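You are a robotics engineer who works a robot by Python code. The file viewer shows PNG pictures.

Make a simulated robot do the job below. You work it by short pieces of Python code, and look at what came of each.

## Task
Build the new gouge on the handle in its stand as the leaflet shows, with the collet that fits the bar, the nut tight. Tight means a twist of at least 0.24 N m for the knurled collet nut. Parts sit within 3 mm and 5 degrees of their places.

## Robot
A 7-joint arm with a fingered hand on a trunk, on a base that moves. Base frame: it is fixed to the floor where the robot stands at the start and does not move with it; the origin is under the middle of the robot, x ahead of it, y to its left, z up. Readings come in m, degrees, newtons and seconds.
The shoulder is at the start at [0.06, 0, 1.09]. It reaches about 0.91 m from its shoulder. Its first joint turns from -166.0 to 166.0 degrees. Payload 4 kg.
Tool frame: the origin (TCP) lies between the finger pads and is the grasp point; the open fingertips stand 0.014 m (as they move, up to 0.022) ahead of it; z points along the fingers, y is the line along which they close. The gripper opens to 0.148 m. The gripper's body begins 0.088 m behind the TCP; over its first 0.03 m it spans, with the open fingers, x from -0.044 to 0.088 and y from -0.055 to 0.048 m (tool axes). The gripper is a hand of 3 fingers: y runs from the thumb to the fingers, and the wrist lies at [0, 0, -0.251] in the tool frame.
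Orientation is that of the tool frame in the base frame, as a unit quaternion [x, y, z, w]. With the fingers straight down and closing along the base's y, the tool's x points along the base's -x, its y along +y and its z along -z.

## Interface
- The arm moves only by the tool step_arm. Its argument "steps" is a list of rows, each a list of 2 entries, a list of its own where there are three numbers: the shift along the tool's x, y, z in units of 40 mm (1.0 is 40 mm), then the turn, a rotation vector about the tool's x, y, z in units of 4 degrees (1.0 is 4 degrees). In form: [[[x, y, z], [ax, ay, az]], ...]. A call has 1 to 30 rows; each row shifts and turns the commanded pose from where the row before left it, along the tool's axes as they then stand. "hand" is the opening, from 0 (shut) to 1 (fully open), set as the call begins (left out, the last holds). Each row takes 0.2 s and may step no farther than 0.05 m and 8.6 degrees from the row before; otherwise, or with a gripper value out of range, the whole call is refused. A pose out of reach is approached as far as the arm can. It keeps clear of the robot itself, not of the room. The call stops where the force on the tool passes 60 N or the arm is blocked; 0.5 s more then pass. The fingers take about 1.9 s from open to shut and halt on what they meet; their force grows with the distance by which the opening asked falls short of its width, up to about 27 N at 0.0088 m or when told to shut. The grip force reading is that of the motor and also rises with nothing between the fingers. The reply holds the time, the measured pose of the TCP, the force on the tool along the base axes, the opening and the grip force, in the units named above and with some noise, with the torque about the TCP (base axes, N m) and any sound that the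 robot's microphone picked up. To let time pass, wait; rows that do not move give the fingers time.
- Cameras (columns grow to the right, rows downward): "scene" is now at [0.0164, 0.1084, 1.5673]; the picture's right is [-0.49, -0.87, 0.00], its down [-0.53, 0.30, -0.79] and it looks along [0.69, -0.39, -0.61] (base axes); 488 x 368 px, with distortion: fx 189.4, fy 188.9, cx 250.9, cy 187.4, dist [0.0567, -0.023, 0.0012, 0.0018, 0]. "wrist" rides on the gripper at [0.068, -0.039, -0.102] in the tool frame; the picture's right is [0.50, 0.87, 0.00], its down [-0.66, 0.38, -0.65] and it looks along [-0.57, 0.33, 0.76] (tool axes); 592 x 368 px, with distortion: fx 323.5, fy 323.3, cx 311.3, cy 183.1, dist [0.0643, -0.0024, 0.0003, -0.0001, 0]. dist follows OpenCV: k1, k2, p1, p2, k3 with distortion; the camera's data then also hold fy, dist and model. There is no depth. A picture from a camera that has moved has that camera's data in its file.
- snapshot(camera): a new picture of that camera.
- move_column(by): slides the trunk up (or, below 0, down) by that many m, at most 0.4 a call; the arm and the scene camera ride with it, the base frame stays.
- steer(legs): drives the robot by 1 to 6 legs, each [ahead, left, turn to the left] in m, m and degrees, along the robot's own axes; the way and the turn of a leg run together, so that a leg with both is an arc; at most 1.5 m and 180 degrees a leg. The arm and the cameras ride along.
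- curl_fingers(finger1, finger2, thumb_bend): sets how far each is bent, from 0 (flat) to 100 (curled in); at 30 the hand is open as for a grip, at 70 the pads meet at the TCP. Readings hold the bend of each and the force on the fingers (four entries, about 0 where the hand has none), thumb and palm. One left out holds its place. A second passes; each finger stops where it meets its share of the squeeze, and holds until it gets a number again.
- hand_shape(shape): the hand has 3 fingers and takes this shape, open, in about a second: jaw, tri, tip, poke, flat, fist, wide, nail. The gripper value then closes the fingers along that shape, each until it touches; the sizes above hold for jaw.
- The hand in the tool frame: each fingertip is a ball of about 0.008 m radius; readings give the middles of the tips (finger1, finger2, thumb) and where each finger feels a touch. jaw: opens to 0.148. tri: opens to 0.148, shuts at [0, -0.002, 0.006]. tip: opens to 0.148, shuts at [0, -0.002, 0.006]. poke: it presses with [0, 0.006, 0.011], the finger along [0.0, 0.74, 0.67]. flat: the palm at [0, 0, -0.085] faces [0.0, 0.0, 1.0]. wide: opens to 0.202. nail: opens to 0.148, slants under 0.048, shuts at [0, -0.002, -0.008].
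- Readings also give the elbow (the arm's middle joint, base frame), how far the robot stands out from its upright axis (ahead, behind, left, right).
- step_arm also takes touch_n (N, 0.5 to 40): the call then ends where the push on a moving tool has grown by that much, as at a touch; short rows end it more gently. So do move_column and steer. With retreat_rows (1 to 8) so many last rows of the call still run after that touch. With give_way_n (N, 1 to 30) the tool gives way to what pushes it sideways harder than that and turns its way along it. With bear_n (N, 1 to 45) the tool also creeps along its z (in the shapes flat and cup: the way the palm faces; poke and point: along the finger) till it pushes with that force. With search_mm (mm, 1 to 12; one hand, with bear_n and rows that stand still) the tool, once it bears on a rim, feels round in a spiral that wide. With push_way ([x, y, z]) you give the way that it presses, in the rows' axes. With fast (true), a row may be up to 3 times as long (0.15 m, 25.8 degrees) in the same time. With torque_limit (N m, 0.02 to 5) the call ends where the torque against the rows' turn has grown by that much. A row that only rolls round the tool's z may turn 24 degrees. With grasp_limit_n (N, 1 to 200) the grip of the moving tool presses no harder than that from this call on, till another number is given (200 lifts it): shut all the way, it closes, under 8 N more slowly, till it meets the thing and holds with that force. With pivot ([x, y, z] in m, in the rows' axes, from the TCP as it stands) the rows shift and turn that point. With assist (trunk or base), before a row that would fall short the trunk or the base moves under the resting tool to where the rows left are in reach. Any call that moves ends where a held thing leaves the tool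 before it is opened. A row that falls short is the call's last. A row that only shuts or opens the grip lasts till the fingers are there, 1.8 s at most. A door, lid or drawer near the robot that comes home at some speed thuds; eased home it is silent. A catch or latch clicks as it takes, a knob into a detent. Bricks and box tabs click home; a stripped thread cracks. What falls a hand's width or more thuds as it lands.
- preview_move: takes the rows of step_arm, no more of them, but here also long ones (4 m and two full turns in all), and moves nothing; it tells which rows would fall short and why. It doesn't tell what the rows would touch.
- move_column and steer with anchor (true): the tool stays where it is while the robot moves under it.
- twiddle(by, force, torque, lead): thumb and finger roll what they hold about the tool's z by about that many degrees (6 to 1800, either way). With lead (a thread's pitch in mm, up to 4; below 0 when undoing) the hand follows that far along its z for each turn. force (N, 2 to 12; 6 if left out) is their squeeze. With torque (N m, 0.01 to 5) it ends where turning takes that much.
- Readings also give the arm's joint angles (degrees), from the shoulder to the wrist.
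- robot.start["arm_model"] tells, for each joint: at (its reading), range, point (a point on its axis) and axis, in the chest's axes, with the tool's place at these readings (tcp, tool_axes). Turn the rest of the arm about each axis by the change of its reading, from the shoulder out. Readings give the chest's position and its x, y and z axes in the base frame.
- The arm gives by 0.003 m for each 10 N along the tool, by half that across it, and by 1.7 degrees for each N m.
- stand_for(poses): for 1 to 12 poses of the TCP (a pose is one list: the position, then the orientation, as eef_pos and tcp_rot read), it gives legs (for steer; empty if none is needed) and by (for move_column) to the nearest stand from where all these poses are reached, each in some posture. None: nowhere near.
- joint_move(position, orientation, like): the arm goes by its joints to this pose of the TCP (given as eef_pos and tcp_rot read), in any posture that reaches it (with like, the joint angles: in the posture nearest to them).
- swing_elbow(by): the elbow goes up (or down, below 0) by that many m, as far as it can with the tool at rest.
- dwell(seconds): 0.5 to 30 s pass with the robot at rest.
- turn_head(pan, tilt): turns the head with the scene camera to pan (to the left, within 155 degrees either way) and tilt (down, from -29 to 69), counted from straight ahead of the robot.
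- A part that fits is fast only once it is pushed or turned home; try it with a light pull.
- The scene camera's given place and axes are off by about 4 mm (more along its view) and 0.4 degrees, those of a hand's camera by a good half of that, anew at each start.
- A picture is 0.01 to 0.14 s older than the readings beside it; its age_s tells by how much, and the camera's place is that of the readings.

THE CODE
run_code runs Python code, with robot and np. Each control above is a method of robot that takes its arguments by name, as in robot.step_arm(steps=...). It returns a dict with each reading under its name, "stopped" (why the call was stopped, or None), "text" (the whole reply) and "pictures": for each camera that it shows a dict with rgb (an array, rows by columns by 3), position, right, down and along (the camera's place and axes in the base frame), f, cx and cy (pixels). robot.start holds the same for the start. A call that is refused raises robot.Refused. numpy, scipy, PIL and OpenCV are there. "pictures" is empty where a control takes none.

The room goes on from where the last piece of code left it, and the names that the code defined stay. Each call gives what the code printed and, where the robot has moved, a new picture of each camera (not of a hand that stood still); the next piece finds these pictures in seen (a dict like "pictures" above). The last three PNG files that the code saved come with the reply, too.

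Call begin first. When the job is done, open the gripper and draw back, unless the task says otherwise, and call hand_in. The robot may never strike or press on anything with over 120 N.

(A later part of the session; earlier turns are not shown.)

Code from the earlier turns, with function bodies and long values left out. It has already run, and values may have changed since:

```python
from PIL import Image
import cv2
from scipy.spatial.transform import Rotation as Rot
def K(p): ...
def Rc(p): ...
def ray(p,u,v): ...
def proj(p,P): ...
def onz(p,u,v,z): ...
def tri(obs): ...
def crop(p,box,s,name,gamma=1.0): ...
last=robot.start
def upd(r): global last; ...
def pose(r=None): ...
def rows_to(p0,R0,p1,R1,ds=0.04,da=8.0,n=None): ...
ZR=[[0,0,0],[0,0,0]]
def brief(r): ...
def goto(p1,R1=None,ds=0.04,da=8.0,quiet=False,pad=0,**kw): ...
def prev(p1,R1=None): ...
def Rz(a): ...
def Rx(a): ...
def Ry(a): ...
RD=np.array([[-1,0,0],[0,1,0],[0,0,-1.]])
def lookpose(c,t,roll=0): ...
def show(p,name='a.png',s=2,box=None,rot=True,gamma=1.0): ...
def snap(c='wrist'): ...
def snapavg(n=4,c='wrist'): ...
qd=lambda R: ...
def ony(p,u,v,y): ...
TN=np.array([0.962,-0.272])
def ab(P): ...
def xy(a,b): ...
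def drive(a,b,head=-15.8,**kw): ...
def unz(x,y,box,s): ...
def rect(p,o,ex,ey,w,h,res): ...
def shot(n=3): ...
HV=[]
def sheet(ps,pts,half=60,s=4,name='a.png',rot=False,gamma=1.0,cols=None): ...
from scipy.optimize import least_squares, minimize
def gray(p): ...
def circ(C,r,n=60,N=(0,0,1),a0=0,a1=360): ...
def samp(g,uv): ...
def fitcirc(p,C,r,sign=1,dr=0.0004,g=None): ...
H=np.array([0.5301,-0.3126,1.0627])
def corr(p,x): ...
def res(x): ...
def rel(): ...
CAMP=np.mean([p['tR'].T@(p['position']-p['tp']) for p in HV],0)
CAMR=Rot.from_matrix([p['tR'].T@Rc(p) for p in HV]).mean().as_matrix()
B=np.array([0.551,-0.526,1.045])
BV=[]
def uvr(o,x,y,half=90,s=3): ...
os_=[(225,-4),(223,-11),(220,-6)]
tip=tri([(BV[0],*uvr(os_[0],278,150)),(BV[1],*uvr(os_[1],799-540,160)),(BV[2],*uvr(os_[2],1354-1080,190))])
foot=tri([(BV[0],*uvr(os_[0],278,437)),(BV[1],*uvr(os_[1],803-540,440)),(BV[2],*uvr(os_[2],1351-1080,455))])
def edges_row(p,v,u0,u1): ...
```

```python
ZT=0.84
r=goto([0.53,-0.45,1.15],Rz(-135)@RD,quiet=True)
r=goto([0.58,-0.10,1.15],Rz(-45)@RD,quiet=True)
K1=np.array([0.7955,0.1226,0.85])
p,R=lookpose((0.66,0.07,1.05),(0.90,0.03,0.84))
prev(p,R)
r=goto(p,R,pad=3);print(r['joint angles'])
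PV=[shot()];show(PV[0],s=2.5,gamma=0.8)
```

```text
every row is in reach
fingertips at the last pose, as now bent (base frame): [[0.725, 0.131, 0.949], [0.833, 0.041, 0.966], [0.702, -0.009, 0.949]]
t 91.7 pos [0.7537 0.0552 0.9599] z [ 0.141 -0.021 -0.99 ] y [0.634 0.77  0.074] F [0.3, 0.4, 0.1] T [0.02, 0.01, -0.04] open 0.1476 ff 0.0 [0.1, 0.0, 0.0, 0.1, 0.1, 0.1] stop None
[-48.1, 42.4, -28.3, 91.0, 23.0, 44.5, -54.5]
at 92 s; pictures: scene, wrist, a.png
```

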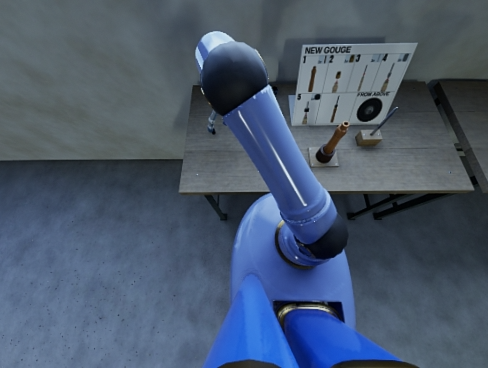

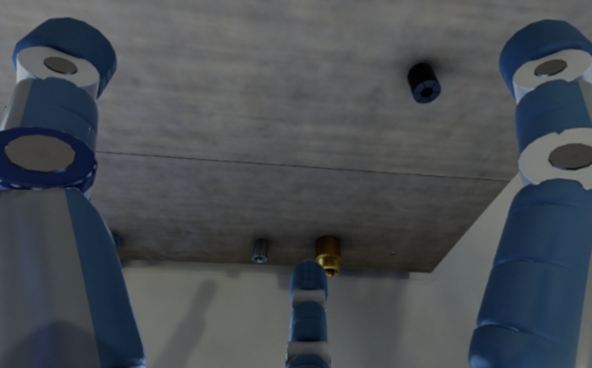

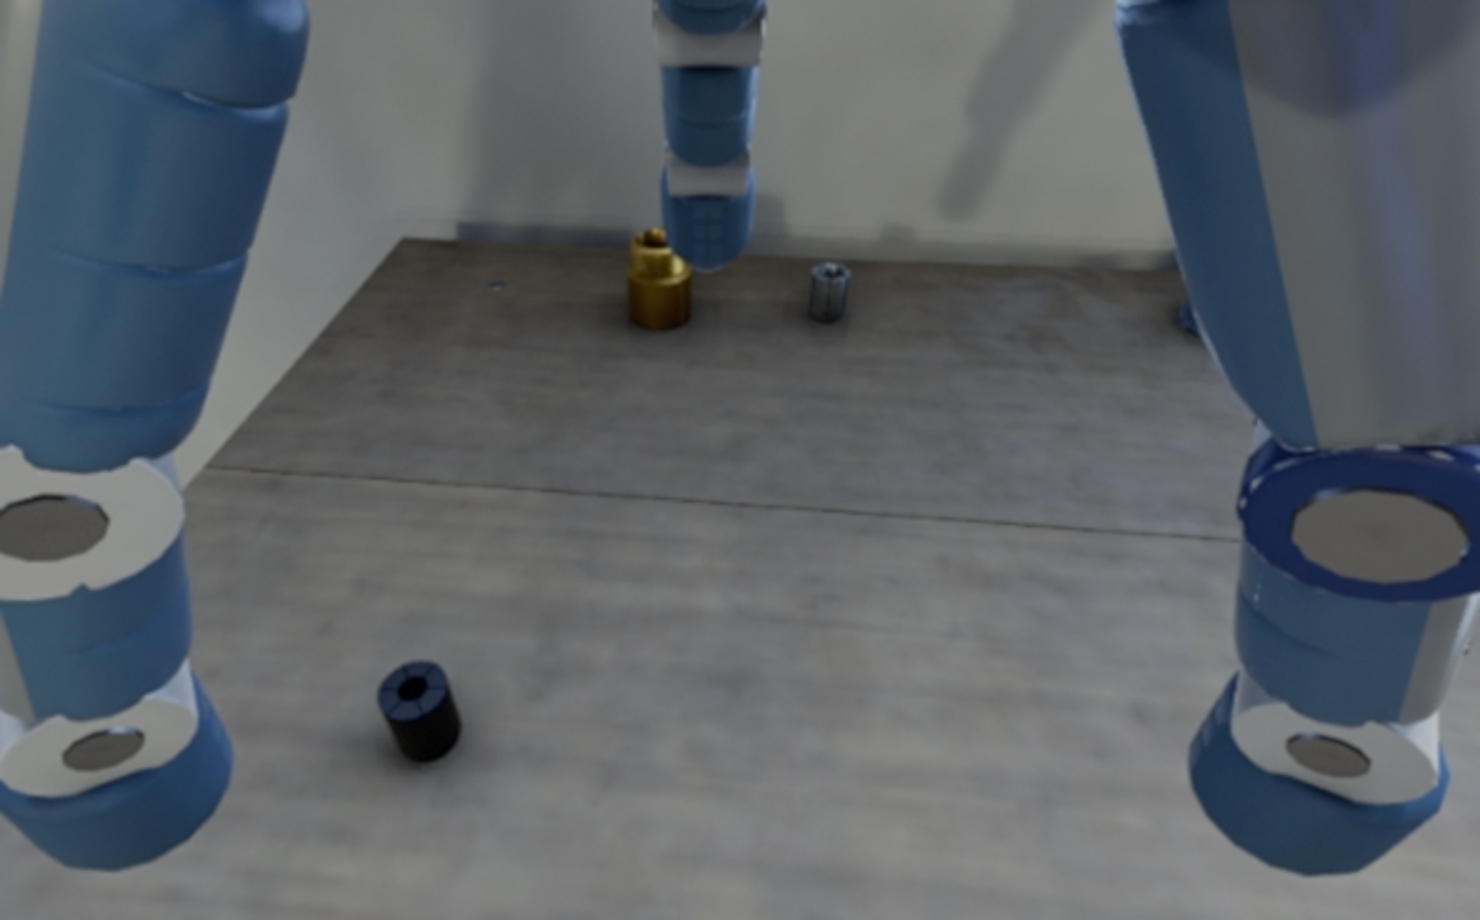

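```python
K1=onz(PV[0],426,91,0.865);print(K1)
p,R=lookpose(K1+[-0.075,0.0,0.15],K1+[0.03,0,0])
r=goto(p,R,pad=3)
PV.append(shot())
K2=np.array([1.006,0.03,0.86]);K3=np.array([0.994,-0.052,0.85]);K4=np.array([0.946,-0.231,0.85])
p,R=lookpose((0.80,0.03,1.0),(1.04,-0.01,0.88))
print(p);prev(p,R)
sheet(PV[1:],[K1],half=50,s=6,rot=True,gamma=0.5)
```

```text
[0.7944 0.1242 0.865 ]
t 93.0 pos [0.7855 0.1247 0.9059] z [-0.1    0.004 -0.995] y [ 0.497  0.867 -0.046] F [0.3, 0.7, 0.7] T [0.01, 0.0, -0.03] open 0.1476 ff 0.0 [0.1, 0.0, 0.0, 0.0, 0.0, 0.1] stop None
[0.9102 0.0115 0.9375]
every row is in reach
fingertips at the last pose, as now bent (base frame): [[0.888, 0.086, 0.917], [0.988, -0.002, 0.966], [0.864, -0.054, 0.918]]
origin 261 91
at 93 s; pictures: scene, wrist, a.png
```

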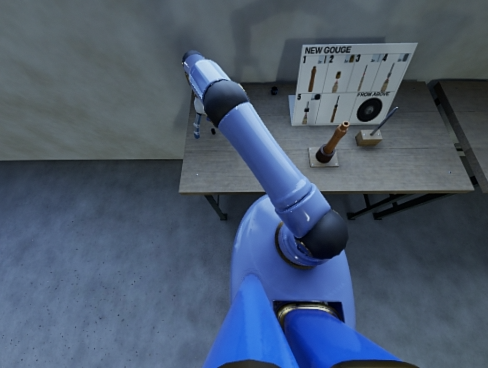

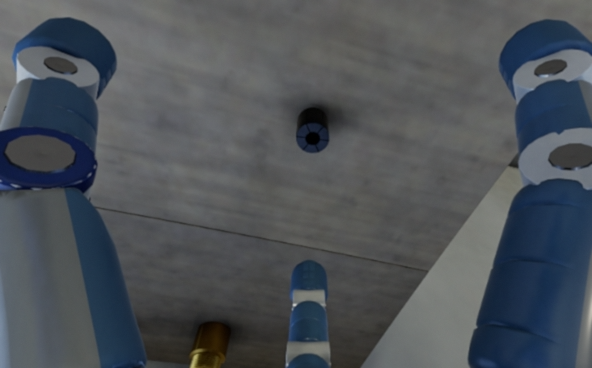

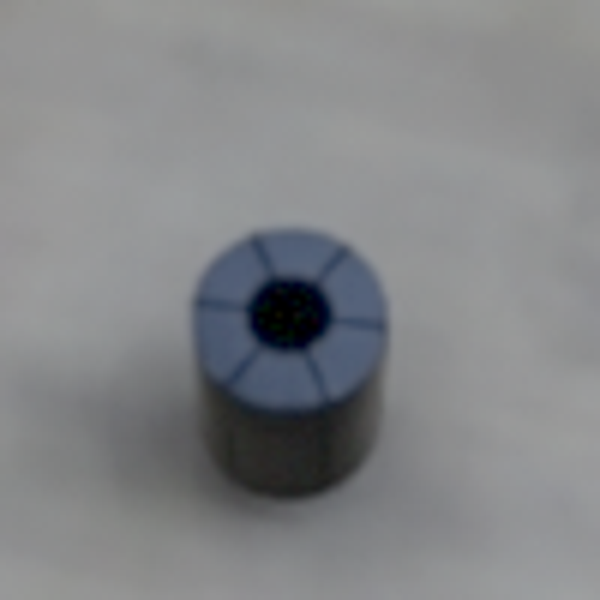

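```python
r=goto([0.80,0.08,0.97],None,quiet=True)
p,R=lookpose((0.82,0.03,0.99),(1.06,-0.02,0.87))
prev(p,R)
r=goto(p,R,pad=3);print(r['joint angles'],r['elbow'])
PV.append(shot())
sheet([PV[-1]]*2,[K2,K3],half=50,s=6,rot=True,gamma=0.6)
```

```text
every row is in reach
fingertips at the last pose, as now bent (base frame): [[0.91, 0.084, 0.905], [1.007, -0.008, 0.954], [0.881, -0.055, 0.906]]
t 95.4 pos [0.9305 0.007  0.9275] z [ 0.377 -0.085 -0.922] y [0.629 0.755 0.187] F [0.3, 0.7, -0.2] T [0.0, -0.04, -0.02] open 0.1476 ff 0.0 [0.1, 0.0, 0.0, 0.0, 0.1, 0.0] stop None
[-35.2, 65.6, -27.7, 53.5, 23.2, 43.8, -50.6] [0.5261, 0.0396, 1.2592]
origin 320 82
origin 200 74
at 95 s; pictures: scene, wrist, a.png
```

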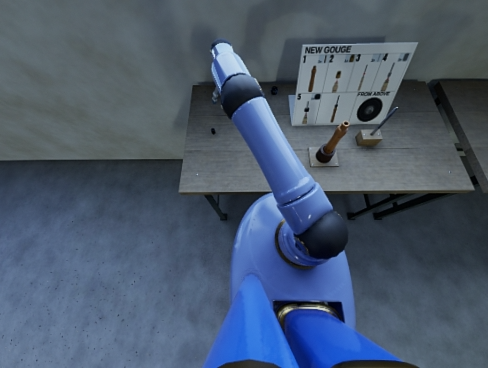

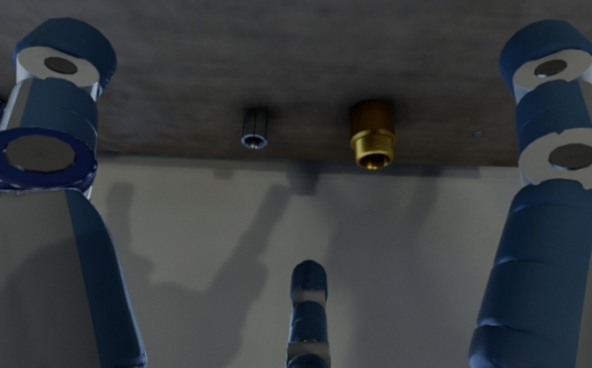

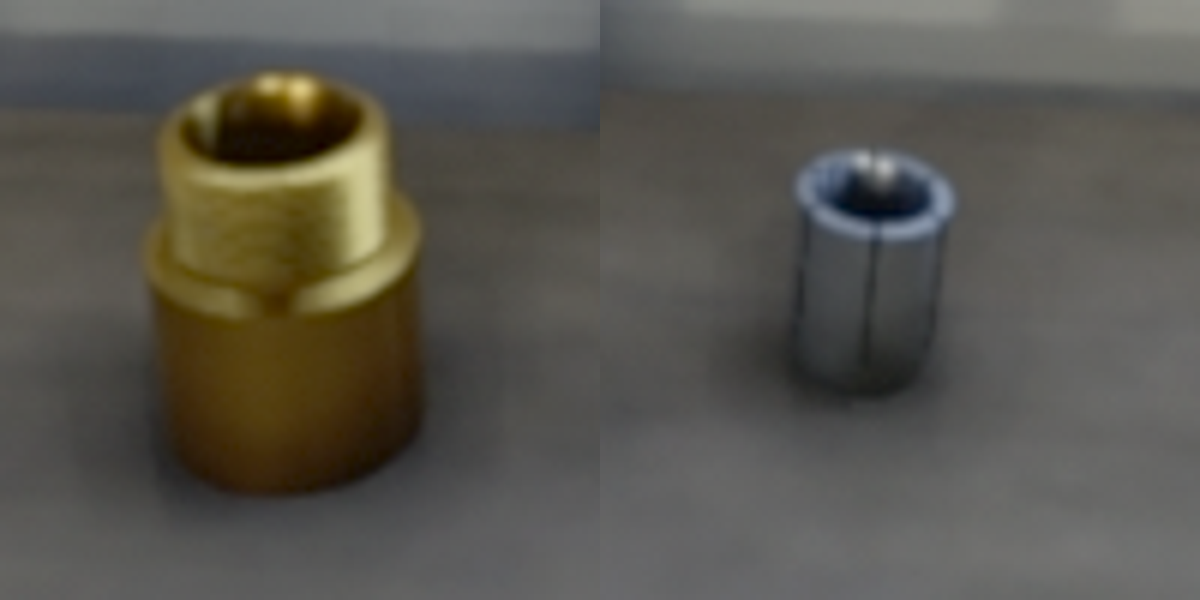

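```python
p,R=lookpose((0.86,-0.04,1.0),(0.98,-0.26,0.86))
print(ab(p));prev(p,R)
def ab3(P): return np.r_[ab(P),P[2]]
for t in last['fingertips']: print(ab3(p+R@np.array(t)))
print(ab3(p+R@[0,0,-0.25]))
```

```text
[0.4811 0.339 ]
every row is in reach
fingertips at the last pose, as now bent (base frame): [[0.957, -0.068, 0.912], [0.95, -0.204, 0.954], [0.832, -0.137, 0.911]]
[0.5068 0.263  0.9122]
[0.5363 0.395  0.9538]
[0.4054 0.3625 0.9111]
[0.4214 0.2778 1.1668]
at 95 s; pictures: scene, wrist
```

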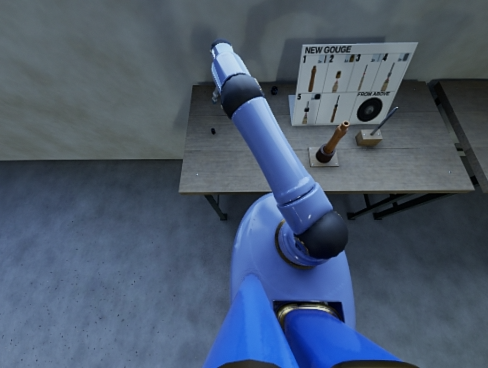

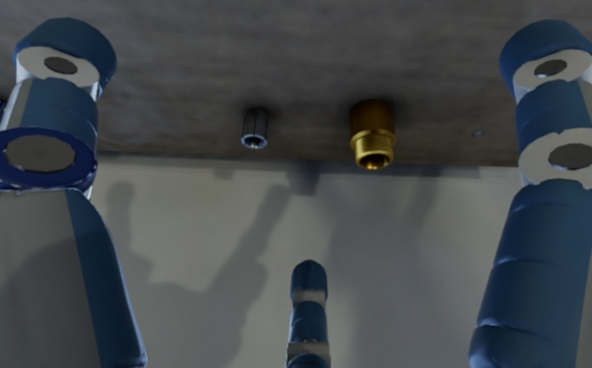

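```python
r=goto(p+[0,0,0.01],R,pad=3);print(r['joint angles'],r['elbow'])
PV.append(shot())
show(PV[-1],'b.png',s=2.5,gamma=0.55)
sheet([PV[-1]],[K4],half=50,s=7,rot=True,gamma=0.45)
```

```text
t 97.5 pos [ 0.9112 -0.1331  0.9413] z [ 0.166 -0.303 -0.938] y [0.985 0.001 0.174] F [0.5, 0.4, 0.0] T [0.03, -0.01, -0.01] open 0.1476 ff 0.1 [0.1, 0.0, 0.0, 0.0, 0.1, 0.0] stop None
[-26.9, 74.8, -42.8, 34.8, 25.5, 66.3, -6.0] [0.5504, -0.0128, 1.2122]
origin 242 86
at 98 s; pictures: scene, wrist, b.png, a.png
```

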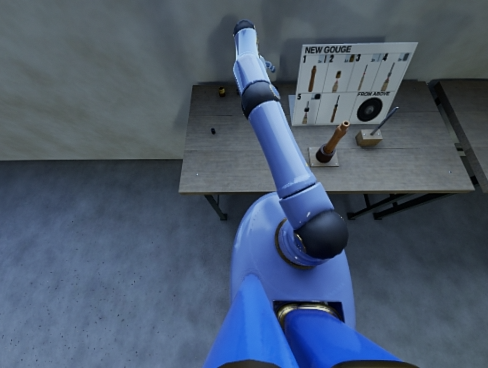

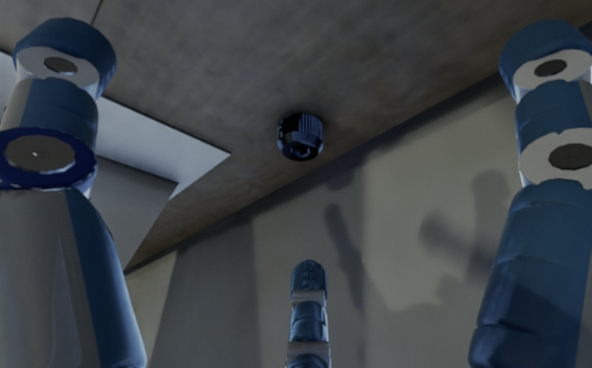

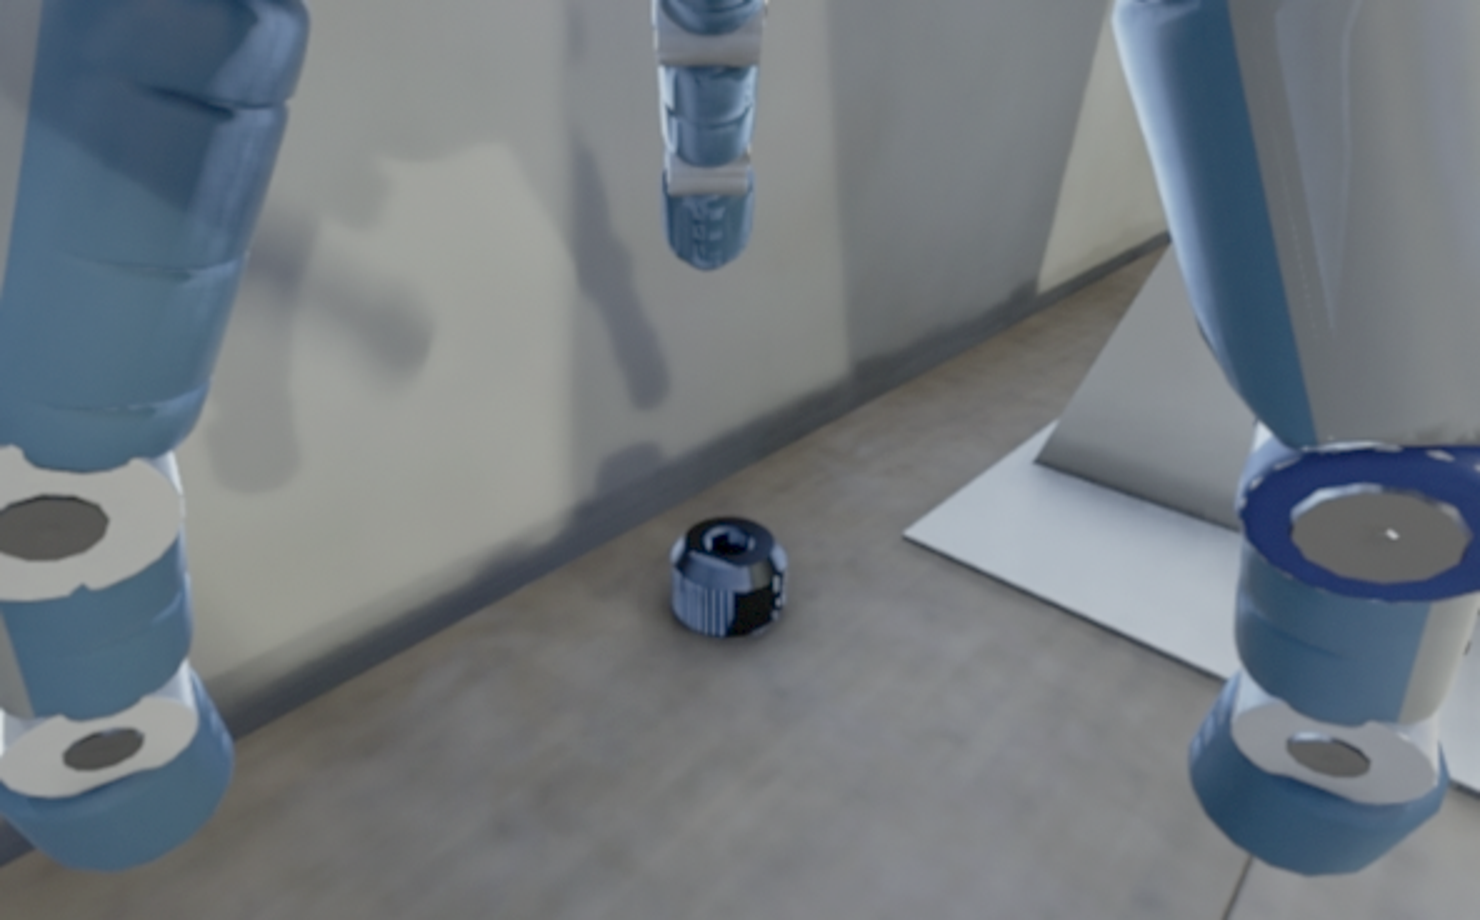

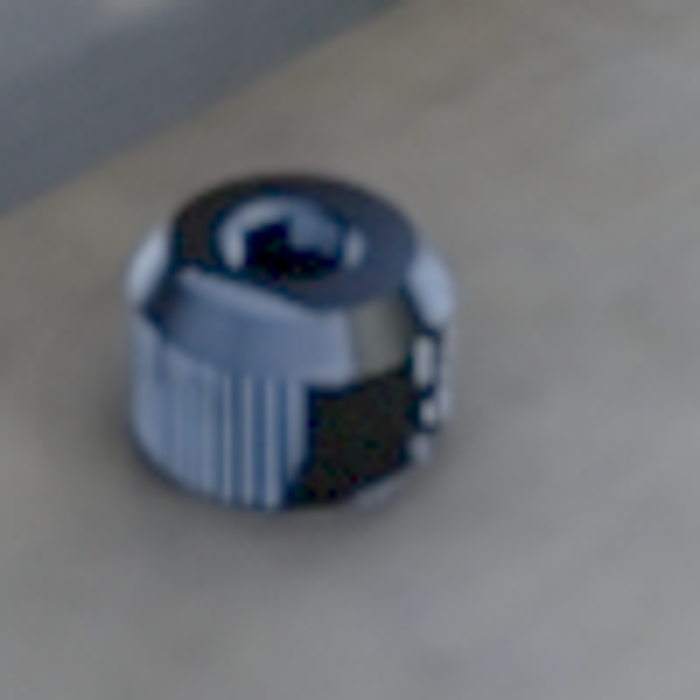

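```python
r=goto([0.78,-0.03,1.10],None,quiet=True)
r=goto([0.62,0.0,1.20],Rz(-45)@RD,quiet=True)
for h in(1,0.6,0.4,0.25,0.15,0.08,0):
    r=upd(robot.step_arm(steps=[ZR]*3,hand=h)); print(h,r['opening'],r['bend'],r['fingertips'],r['finger_force'])
for s in('tri','tip','nail','wide','jaw'):
    r=upd(robot.hand_shape(shape=s));print(s,r['opening'],r['bend'],r['fingertips'])
    r=upd(robot.step_arm(steps=[ZR]*3,hand=0.24)); print('  ',r['opening'],r['bend'],r['fingertips'],r['finger_force'])
r=upd(robot.step_arm(steps=[ZR]*3,hand=1))
for b in(0,15,30,45,55,60,65,70,80,100):
    r=upd(robot.curl_fingers(thumb_bend=b)); print(b,r['opening'],r['bend'],r['fingertips'][2])
r=upd(robot.hand_shape(shape='jaw'))
print(r['text'])
```

```text
1 0.1476 [30.0, 30.0, 30.0] [[0.0711, 0.0415, 0.006], [-0.0704, 0.0409, 0.0063], [0.0003, -0.0816, 0.0072]] 0.0
0.6 0.0884 [46.0, 46.0, 46.0] [[0.0446, 0.0259, 0.0058], [-0.0457, 0.0262, 0.0062], [0.0006, -0.0529, 0.0058]] 0.1
0.4 0.0587 [54.0, 54.0, 54.0] [[0.0324, 0.0185, 0.0061], [-0.0323, 0.0196, 0.0054], [0.0002, -0.0372, 0.0061]] 0.1
0.25 0.0367 [60.0, 60.0, 60.0] [[0.0228, 0.0132, 0.0056], [-0.021, 0.0131, 0.0063], [0.0005, -0.0261, 0.0054]] 0.2
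0.15 0.0215 [65.0, 65.0, 64.0] [[0.0159, 0.0092, 0.0048], [-0.0152, 0.0088, 0.0063], [0.0005, -0.0193, 0.0062]] 0.1
0.08 0.0127 [67.0, 67.0, 67.0] [[0.0124, 0.0071, 0.0053], [-0.0107, 0.0074, 0.006], [-0.0008, -0.0136, 0.0064]] 0.1
0 0.0 [71.0, 71.0, 70.0] [[0.0057, 0.004, 0.0053], [-0.0052, 0.0047, 0.0064], [0.0006, -0.0054, 0.0058]] 26.8
tri 0.1389 [34.0, 33.0, 32.0] [[0.0647, 0.0371, 0.0083], [-0.0648, 0.0369, 0.0083], [0.0004, -0.079, 0.0073]]
   0.0362 [61.0, 61.0, 60.0] [[0.0222, 0.0125, 0.0047], [-0.0219, 0.013, 0.0054], [-0.0001, -0.027, 0.0061]] 0.1
tip 0.14 [31.0, 30.0, 32.0] [[0.0708, 0.0412, 0.0061], [-0.0702, 0.0409, 0.0062], [-0.0001, -0.0805, 0.0061]]
   0.0364 [61.0, 61.0, 60.0] [[0.0222, 0.0127, 0.0063], [-0.0215, 0.013, 0.0064], [0.0004, -0.0262, 0.0061]] 0.1
nail 0.1407 [31.0, 30.0, 32.0] [[0.0703, 0.0399, 0.0069], [-0.0699, 0.0398, 0.0067], [-0.0002, -0.0802, 0.0057]]
   0.0336 [66.0, 65.0, 54.0] [[0.0224, 0.0126, -0.0085], [-0.0228, 0.0136, -0.0095], [-0.0001, -0.0268, -0.0082]] 0.1
wide 0.2001 [7.0, 6.0, 0.0] [[0.0932, 0.0537, -0.0103], [-0.0936, 0.0539, -0.0109], [-0.0003, -0.108, -0.0131]]
   0.0481 [57.0, 57.0, 57.0] [[0.0272, 0.0157, 0.0059], [-0.0266, 0.0153, 0.0066], [-0.0002, -0.032, 0.0055]] 0.0
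jaw 0.1398 [31.0, 31.0, 32.0] [[0.0703, 0.0413, 0.0059], [-0.0699, 0.0418, 0.0063], [0.0007, -0.0819, 0.0059]]
   0.0363 [61.0, 61.0, 60.0] [[0.0208, 0.0115, 0.0044], [-0.0227, 0.0125, 0.0052], [0.0002, -0.0261, 0.0056]] 0.1
0 0.154 [30.0, 30.0, 0.0] [-0.0005, -0.1111, -0.0144]
15 0.1423 [30.0, 30.0, 16.0] [0.0005, -0.0985, -0.0031]
30 0.1273 [30.0, 30.0, 24.0] [0.0001, -0.0817, 0.0058]
45 0.1151 [30.0, 30.0, 33.0] [-0.0004, -0.068, 0.0064]
55 0.0884 [30.0, 30.0, 55.0] [0.0009, -0.0331, 0.0046]
60 0.0834 [30.0, 30.0, 60.0] [0.0, -0.0262, 0.0055]
65 0.0776 [30.0, 30.0, 65.0] [0.0001, -0.0182, 0.0066]
70 0.0717 [30.0, 30.0, 70.0] [0.0001, -0.008, 0.0056]
80 0.0643 [30.0, 30.0, 80.0] [0.0002, 0.0091, -0.0061]
100 0.0705 [30.0, 30.0, 100.0] [-0.0001, 0.028, -0.0393]
time_s: 143.3
eef_pos: [0.621, 0.0015, 1.2015]
tcp_rot: [0.382, 0.924, 0.0, -0.001]
ft_force: [-0.1, -0.1, -0.2]
wrist_torque: [0.01, 0.03, 0.01]
opening: 0.1302
finger_force: 0.1
shape: jaw
bend: [33.0, 33.0, 35.0]
finger forces: [0.0, 0.0, 0.0, 0.1, 0.0, 0.0]
fingertips: [[0.0662, 0.0378, 0.0065], [-0.0663, 0.0371, 0.006], [-0.0007, -0.0743, 0.0071]]
joint angles: [-62.8, 10.3, -45.3, 93.6, 7.6, 79.2, -44.6]
elbow: [0.2945, -0.0091, 1.4763]
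trunk travel left (down, up): [-0.586, 0.004]
robot x, y, heading: [0.1636, -0.0327, -15.9]
stands out: [0.519, 0.341, 0.329, 0.292]
chest position: [0.1605, -0.0351, 1.151]
chest axes: [[0.9613, -0.2757, 0.0], [0.2757, 0.9613, -0.0001], [0.0001, 0.0001, 1.0]]
head pan, tilt: [0.0, 68.7]
at 143 s; pictures: scene, wrist
```

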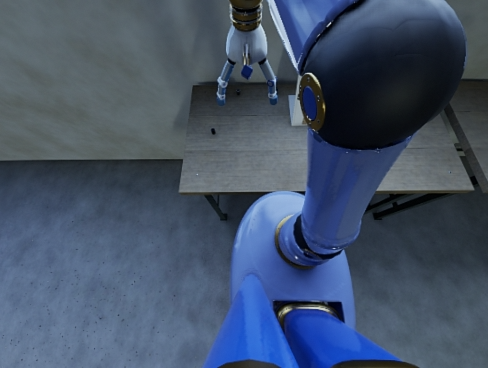

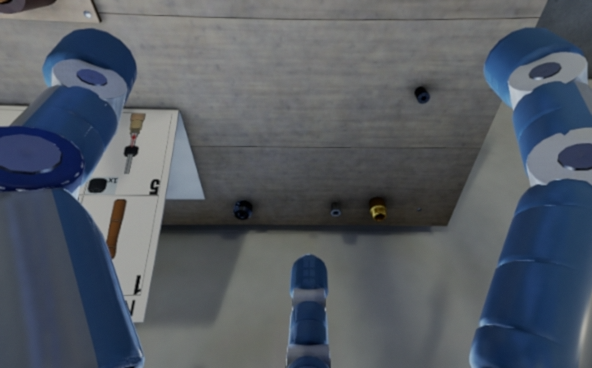

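```python
r=upd(robot.step_arm(steps=[ZR]*3,hand=0.24))
r=upd(robot.turn_head(pan=35,tilt=15))
sc=snap('scene');print(sc['position'],sc['along'])
def Rzy(z,y):
    z=np.array(z,float);z/=np.linalg.norm(z);y=np.array(y,float);y-=z*(y@z);y/=np.linalg.norm(y);return np.array([np.cross(y,z),y,z]).T
Rt=Rzy([0,1,0],[0,0,1])
Pt=np.array([0.50,0.22,1.55])
prev([0.55,0.1,1.35],Rzy([0,0.7,-0.7],[0,0.7,0.7]))
prev(Pt,Rt)
```

```text
[0.2346 0.1574 1.6641] [ 0.913   0.3132 -0.2615]
every row is in reach
fingertips at the last pose, as now bent (base frame): [[0.528, 0.113, 1.355], [0.572, 0.113, 1.355], [0.55, 0.086, 1.328]]
every row is in reach
fingertips at the last pose, as now bent (base frame): [[0.478, 0.227, 1.564], [0.522, 0.226, 1.563], [0.5, 0.226, 1.525]]
at 148 s; pictures: scene, wrist
```

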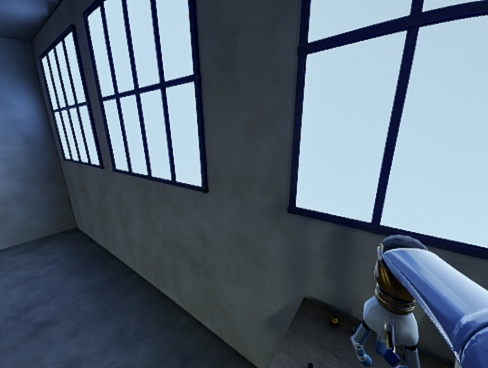

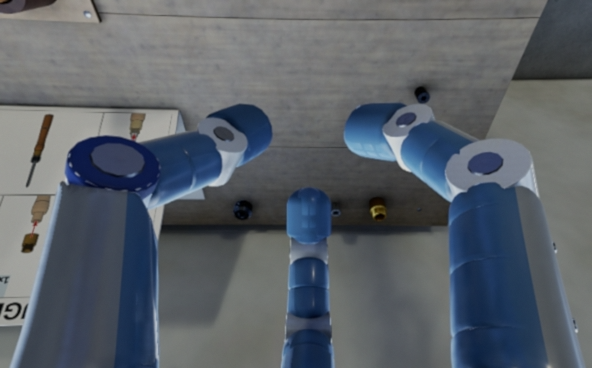

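```python
Pt=np.array([0.47,0.27,1.55])
r=goto([0.55,0.1,1.35],Rzy([0,0.7,-0.7],[0,0.7,0.7]),quiet=True)
r=goto(Pt,Rt,pad=3);print(r['joint angles'])
r=upd(robot.turn_head(pan=25,tilt=24))
G1=snapavg(4,'scene');G1['tp'],G1['tR']=pose()
def side(G,name,ax=(1,2),off=0):
    tp,tR=G['tp'],G['tR']
    img=rect(G,tp+tR@np.array([off,-0.12,0.04]),-tR[:,2],tR[:,1],0.32,0.24,0.00025)
    img=(255*(img/255.)**0.6).astype(np.uint8).copy()
    for z in np.arange(0.04,-0.281,-0.02):
        x=int((0.04-z)/0.00025);cv2.line(img,(x,0),(x,959),(255,255,0) if abs(z)<1e-6 else (90,160,90),1);cv2.putText(img,'%d'%round(z*1000),(x+2,15),0,0.45,(255,0,0))
    for y in np.arange(-0.12,0.121,0.02):
        v=int((0.12-y)/0.00025);cv2.line(img,(0,v),(1279,v),(255,255,0) if abs(y)<1e-6 else (90,160,90),1);cv2.putText(img,'%d'%round(y*1000),(2,v-2),0,0.45,(255,0,0))
    Image.fromarray(img).save(name)
side(G1,'a.png');print(G1['tR'].T@(G1['position']-G1['tp']))
```

```text
t 152.4 pos [0.4712 0.2691 1.5478] z [ 0.003  1.    -0.006] y [0.    0.006 1.   ] F [0.0, 0.3, -0.3] T [0.0, -0.01, 0.02] open 0.0346 ff 0.0 [0.1, 0.0, 0.0, 0.0, 0.0, 0.1] stop None
[-80.0, -20.8, -32.8, 100.8, 74.4, 58.4, -81.9]
[ 0.2335  0.1008 -0.1289]
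at 154 s; pictures: scene, wrist, a.png
```

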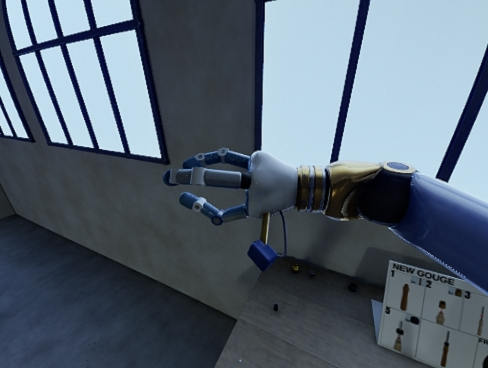

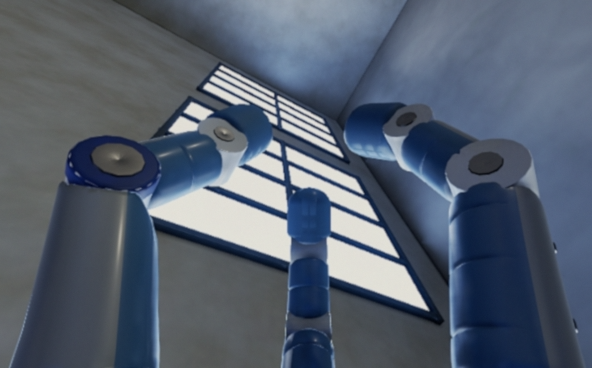

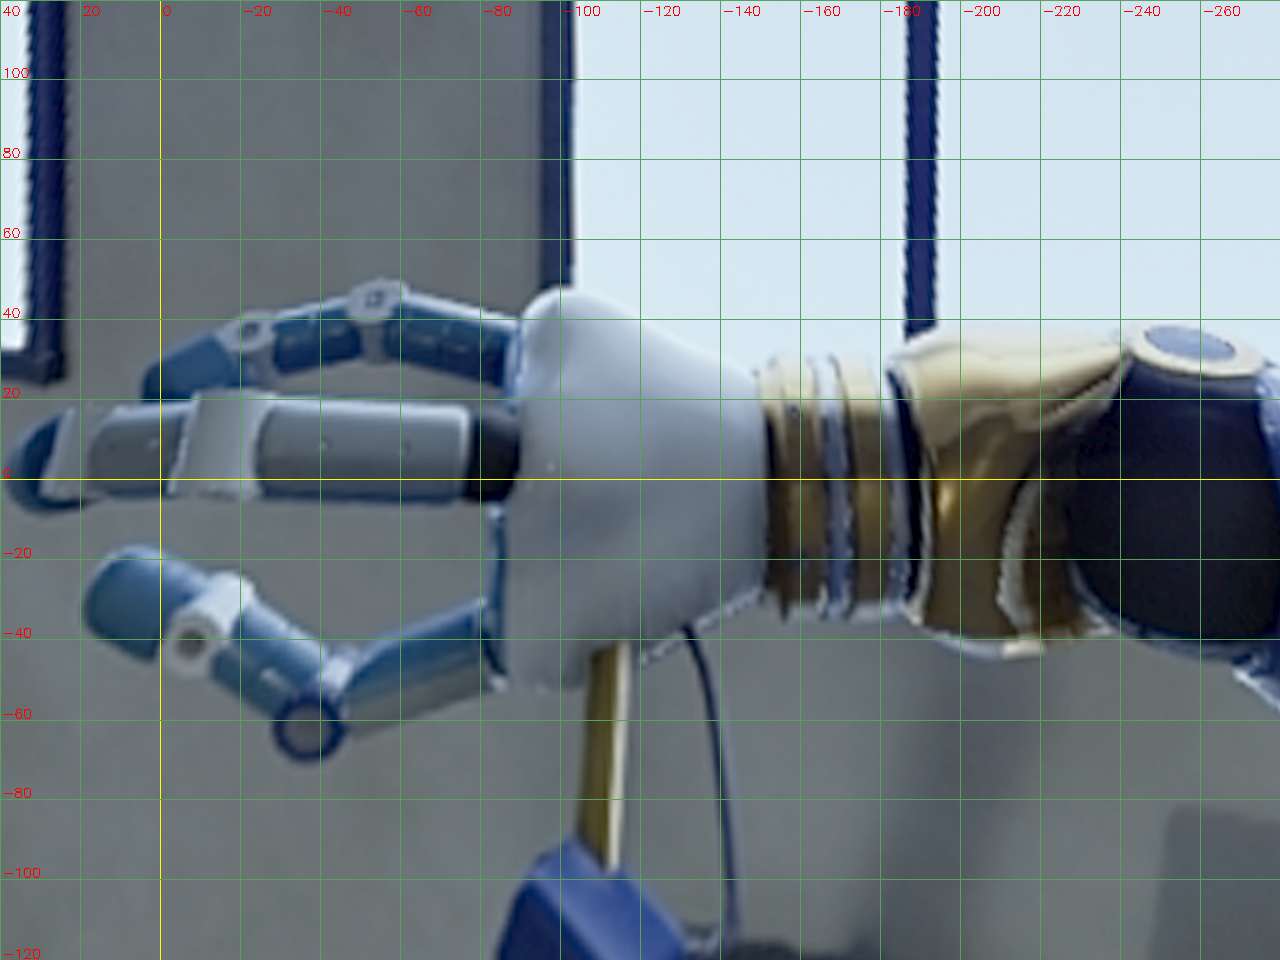

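```python
r=goto([0.55,0.1,1.35],Rzy([0,0.7,-0.7],[0,0.7,0.7]),quiet=True)
r=goto([0.55,-0.1,1.25],Rz(-45)@RD,quiet=True,hand=0.5)
r=upd(robot.turn_head(pan=0,tilt=60))
r=goto([0.30,-0.42,1.22],Rz(-130)@RD,quiet=True);print(r['joint angles'])
r=goto([0.15,-0.50,1.15],Rz(-220)@RD,quiet=True);print(r['joint angles'])
def P3(a,b,z): return np.r_[xy(a,b),z]
p,R=lookpose(P3(-0.15,0.92,0.97),P3(-0.12,0.45,0.80))
print(ab3(p));prev(p,R)
```

```text
[-44.9, -14.8, -93.6, 96.4, -14.9, 82.9, -22.9]
[-56.7, -25.8, -124.3, 89.4, -21.6, 76.6, 48.9]
[-0.1423  0.8017  0.9203]
every row is in reach
fingertips at the last pose, as now bent (base frame): [[0.141, -0.415, 0.905], [0.198, -0.372, 0.937], [0.215, -0.441, 0.905]]
at 164 s; pictures: scene, wrist
```

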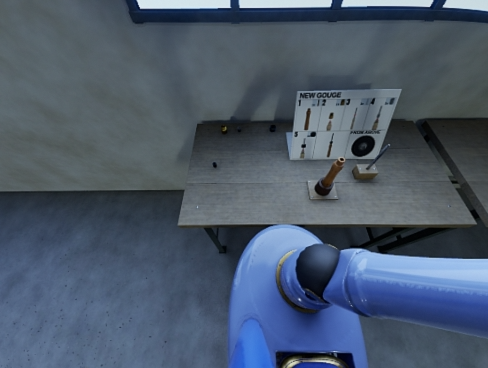

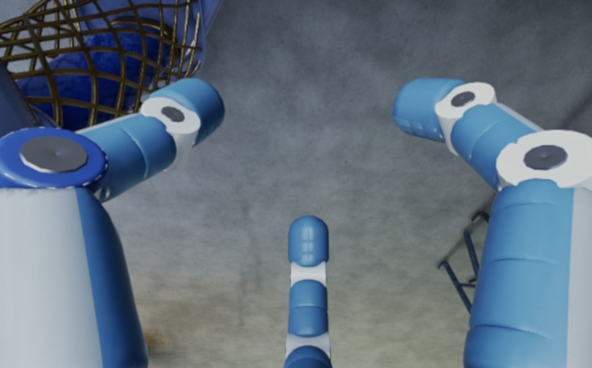

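```python
print(last['elbow'],ab3(last['elbow']))
p,R=lookpose(P3(-0.15,0.98,0.90),P3(-0.12,0.45,0.78))
print(ab3(p));prev(p,R)
r=goto(p+[0,0,0.12],R,hand=1);print(r['joint angles'],ab3(r['elbow']))
```

```text
[0.1143, -0.1789, 1.4442] [-0.2742  0.5979  1.4442]
[-0.1429  0.8564  0.8653]
every row is in reach
fingertips at the last pose, as now bent (base frame): [[0.126, -0.466, 0.848], [0.181, -0.427, 0.888], [0.2, -0.491, 0.848]]
t 167.5 pos [ 0.1687 -0.4636  0.9872] z [ 0.187  0.558 -0.809] y [-0.689  0.661  0.297] F [-0.6, 0.0, -0.5] T [0.01, 0.0, -0.01] open 0.1472 ff 0.1 [0.0, 0.0, 0.0, 0.1, 0.1, 0.0] stop None
[-68.8, -58.3, -131.7, 77.1, -25.0, 94.6, 151.8] [-0.2918  0.7333  1.3038]
at 167 s; pictures: scene, wrist
```

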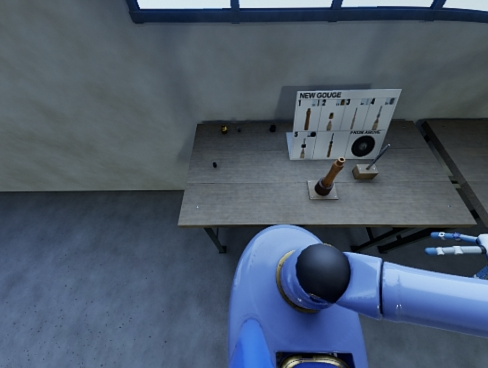

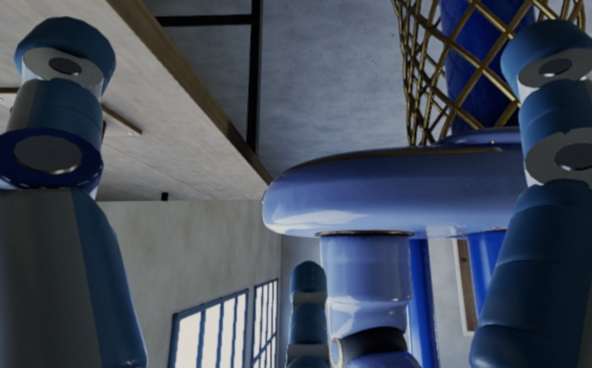

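```python
r=goto(p-[0,0,0.02],R,pad=2);print(r['joint angles'],ab3(r['elbow']))
D1=shot()
print(ab3(D1['position']))
img=rect(D1,P3(-0.40,0.444,0.70),np.r_[TN,0],np.array([0,0,1.]),0.6,0.35,0.0005).copy()
for z in np.arange(0.72,1.05,0.02):
    v=int((1.05-z)/0.0005);cv2.line(img,(0,v),(1199,v),(255,255,0) if abs(z-0.84)<1e-6 else (90,160,90),1);cv2.putText(img,'%d'%round(z*1000),(2,v-2),0,0.45,(255,0,0))
for a in np.arange(-0.4,0.2,0.05):
    x=int((a+0.4)/0.0005);cv2.line(img,(x,0),(x,699),(90,160,90),1);cv2.putText(img,'%d'%round(a*1000),(x+2,15),0,0.45,(255,0,0))
Image.fromarray(img).save('a.png')
```

```text
t 169.0 pos [ 0.1695 -0.4636  0.8445] z [ 0.194  0.564 -0.803] y [-0.684  0.664  0.301] F [-0.4, 0.5, 0.0] T [0.01, 0.04, 0.0] open 0.1472 ff 0.2 [0.1, 0.1, 0.0, 0.0, 0.1, 0.0] stop None
[-72.2, -73.1, -137.7, 74.0, -31.4, 83.6, 150.9] [-0.2874  0.7681  1.222 ]
[-0.152   0.9814  0.8773]
at 169 s; pictures: scene, wrist, a.png
```

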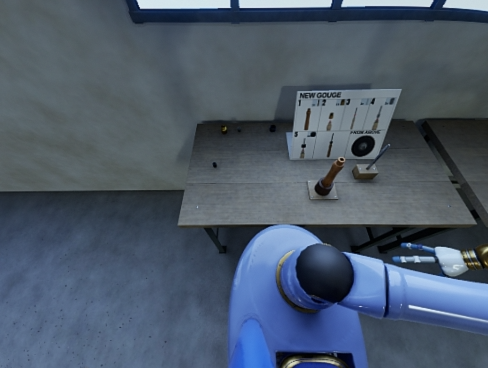

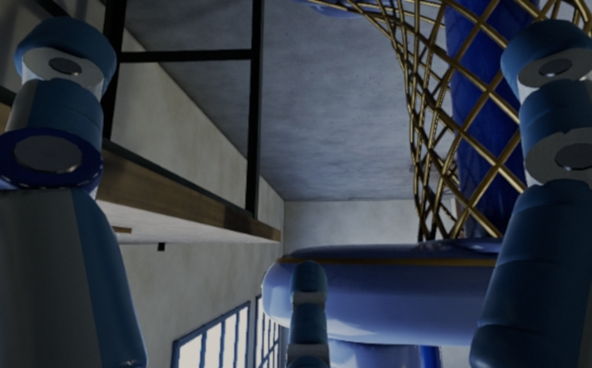

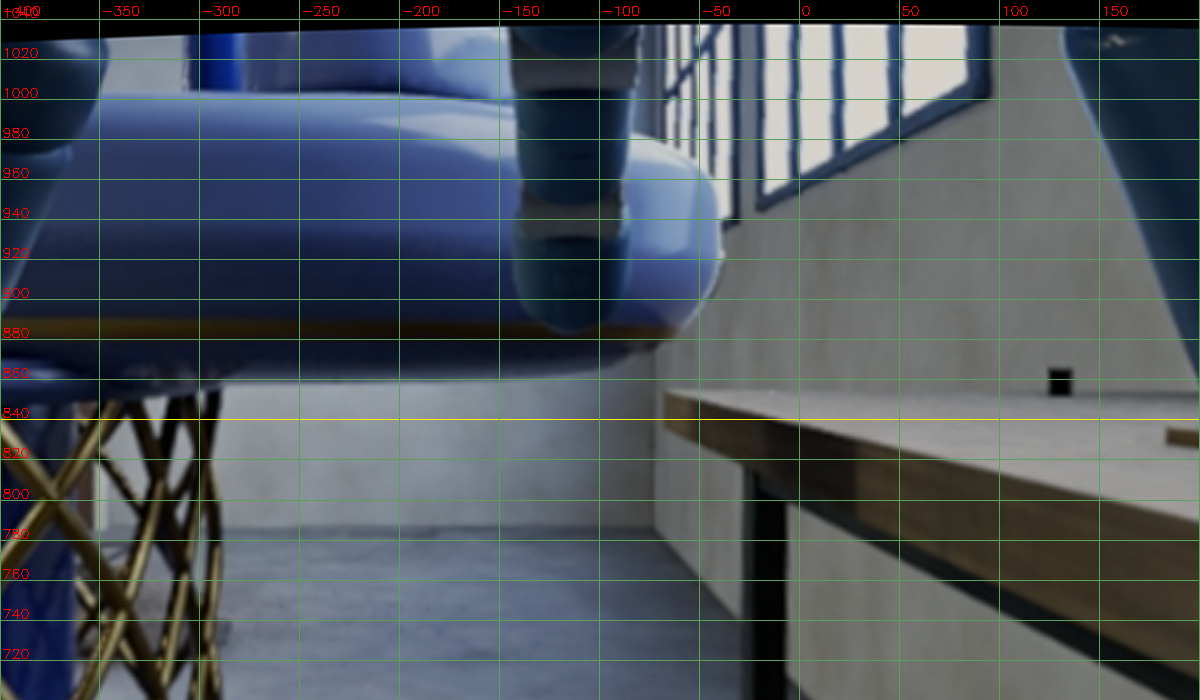

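```python
print(last['trunk travel left (down, up)'],last['chest position'])
r=goto(p+[0,0,0.25],R,quiet=True)
r=goto([0.15,-0.50,1.18],Rz(-220)@RD,quiet=True,hand=0.5)
r=goto([0.30,-0.42,1.22],Rz(-130)@RD,quiet=True);print(r['joint angles'])
r=goto([0.45,-0.15,1.22],Rz(-45)@RD,quiet=True);print(r['joint angles'])
r=upd(robot.move_column(by=0.004));print(r['trunk travel left (down, up)'],r['chest position'],r['stopped'])
print(r['joint angles'],ab3(r['elbow']))
```

```text
[-0.586, 0.004] [0.1608, -0.0359, 1.1504]
[-54.3, -47.8, -69.4, 96.2, -44.9, 100.6, 7.0]
[-82.0, -45.8, -47.1, 117.3, -31.9, 96.5, -20.2]
[-0.59, 0.0] [0.1612, -0.0348, 1.1534] None
[-82.1, -45.9, -47.0, 117.2, -31.8, 96.7, -20.0] [-0.2126  0.676   1.4059]
at 180 s; pictures: scene, wrist
```

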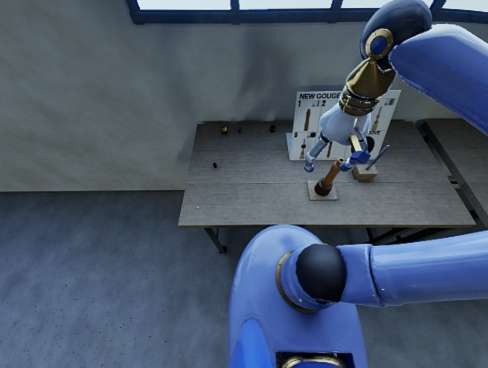

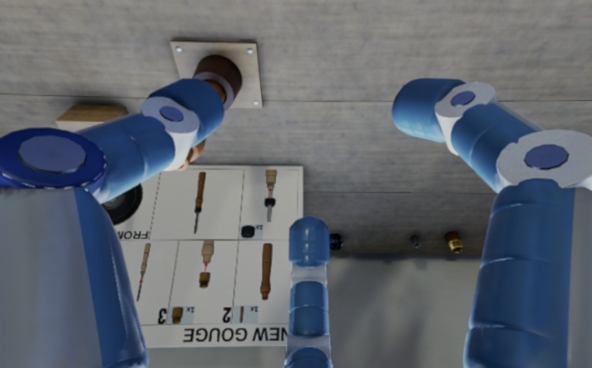

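```python
AM=robot.start['arm_model']
Q0=np.array(AM['at']);AP=np.array(AM['point']);AX=np.array(AM['axis']);AX/=np.linalg.norm(AX,axis=1)[:,None];QR=np.array(AM['range'])
def chest(r=None):
    r=r or last; x,y,h=r['robot x, y, heading']; return np.array(r['chest position']),Rz(h)
def fk(q,ch=None):
    cp,cR=ch or chest()
    R=np.eye(3);t=np.zeros(3);pts=[]
    for i in range(7):
        pts.append(R@AP[i]+t)
        Ri=Rot.from_rotvec(AX[i]*np.radians(q[i]-Q0[i])).as_matrix()
        t=R@(AP[i]-Ri@AP[i])+t;R=R@Ri
    tp=R@np.array(AM['tcp'])+t;tR=R@np.array(AM['tool_axes']).T
    return cp+cR@tp,cR@tR,np.array([cp+cR@p for p in pts])
def ik(P,R,q0,ch=None,w=0.0005,elb=None):
    def f(q):
        p,r,pts=fk(q,ch);e=np.r_[(p-P)*100,Rot.from_matrix(r@R.T).as_rotvec()*20,(q-q0)*w]
        if elb is not None: e=np.r_[e,(pts[3]-elb)*0.3]
        return e
    s=least_squares(f,np.clip(q0,QR[:,0]+.1,QR[:,1]-.1),bounds=(QR[:,0],QR[:,1]))
    return s.x,np.linalg.norm(s.fun[:6])
p_,R_,pts=fk(last['joint angles']);print(p_-last['eef_pos'],pts[3]-last['elbow'])
P=np.array([0.55,-0.05,1.2]);q,e=ik(P,Rz(-45)@RD,np.array([-15,10,0,100,0,70,-80.]));print(q,e,fk(q)[2][3])
r=goto(P,None,quiet=True)
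r=upd(robot.joint_move(position=list(map(float,P)),orientation=qd(Rz(-45)@RD),like=list(map(float,q))));brief(r);print(r['joint angles'],ab3(r['elbow']))
```

```text
[0.0011 0.0013 0.0003] [ 0.0005  0.0035 -0.0001]
[-13.8806  -4.7995   2.0803 108.5354   0.1846  76.2645 -44.9801] 3.9660895132864665e-05 [ 0.2272 -0.0502  1.4921]
t 184.1 pos [ 0.5499 -0.0503  1.1994] z [ 0.003  0.001 -1.   ] y [0.709 0.705 0.003] F [-0.1, 0.3, -0.3] T [0.01, -0.03, -0.05] open 0.0736 ff 0.1 [0.0, 0.1, 0.0, 0.1, 0.0, 0.1] stop None
[-17.0, -4.8, -0.7, 108.8, 0.0, 75.9, -44.5] [-0.2     0.4456  1.4913]
at 184 s; pictures: scene, wrist
```

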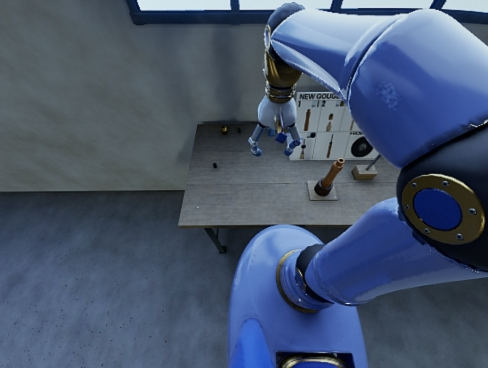

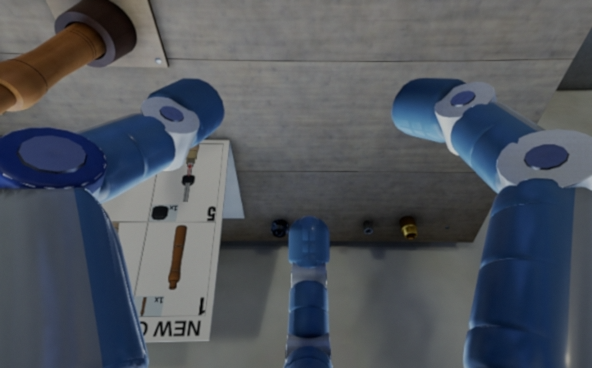

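```python
r=goto(P3(0.0,0.40,1.25),None,quiet=True)
def drv(a,b,**kw):
    t0=last['time_s'];r=drive(a,b,**kw);print('   dt',round(r['time_s']-t0,2),r['chest position'],r['chest axes'][2],[l for l in r['text'].split('\n') if 'sound' in l.lower() or 'bump' in l.lower() or 'slow' in l.lower()]);return r
r=drv(-0.30,0.46)
r=drv(-0.27,0.46)
r=drv(-0.24,0.46)
r=drv(-0.21,0.46)
print(r['text'])
```

```text
[0.1248, -0.0406, -16.0] [-0.3018  0.462 ] None
   dt 1.3 [0.1248, -0.0408, 1.1543] [0.0002, 0.0001, 1.0] []
[0.1559, -0.0458, -15.9] [-0.2704  0.4586] None
   dt 1.3 [0.1553, -0.0453, 1.1547] [-0.0002, 0.0001, 1.0] []
[0.1855, -0.0584, -15.9] [-0.2385  0.4626] None
   dt 1.1 [0.1868, -0.057, 1.1543] [0.0005, 0.0001, 1.0] []
[0.2129, -0.0623, -15.8] [-0.2111  0.4589] None
   dt 1.2 [0.2136, -0.0623, 1.1552] [-0.0003, 0.0002, 1.0] []
time_s: 190.3
eef_pos: [0.4852, -0.0894, 1.2508]
tcp_rot: [0.383, 0.924, 0.0, 0.001]
ft_force: [1.1, -0.5, -0.1]
wrist_torque: [0.01, 0.02, 0.01]
opening: 0.0736
finger_force: 0.1
shape: jaw
bend: [50.0, 50.0, 50.0]
finger forces: [0.0, 0.1, 0.0, 0.0, 0.0, 0.0]
fingertips: [[0.0389, 0.0217, 0.0057], [-0.0392, 0.0227, 0.0065], [-0.0006, -0.0459, 0.0061]]
joint angles: [-12.7, -25.3, 0.2, 116.9, 0.1, 88.3, -48.1]
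elbow: [0.1602, -0.0737, 1.4759]
trunk travel left (down, up): [-0.59, 0.0]
robot x, y, heading: [0.2129, -0.0623, -15.8]
stands out: [0.345, 0.339, 0.329, 0.303]
chest position: [0.2136, -0.0623, 1.1552]
chest axes: [[0.9612, -0.2757, 0.0003], [0.2757, 0.9612, -0.0001], [-0.0003, 0.0002, 1.0]]
head pan, tilt: [0.1, 59.9]
at 190 s; pictures: scene, wrist
```

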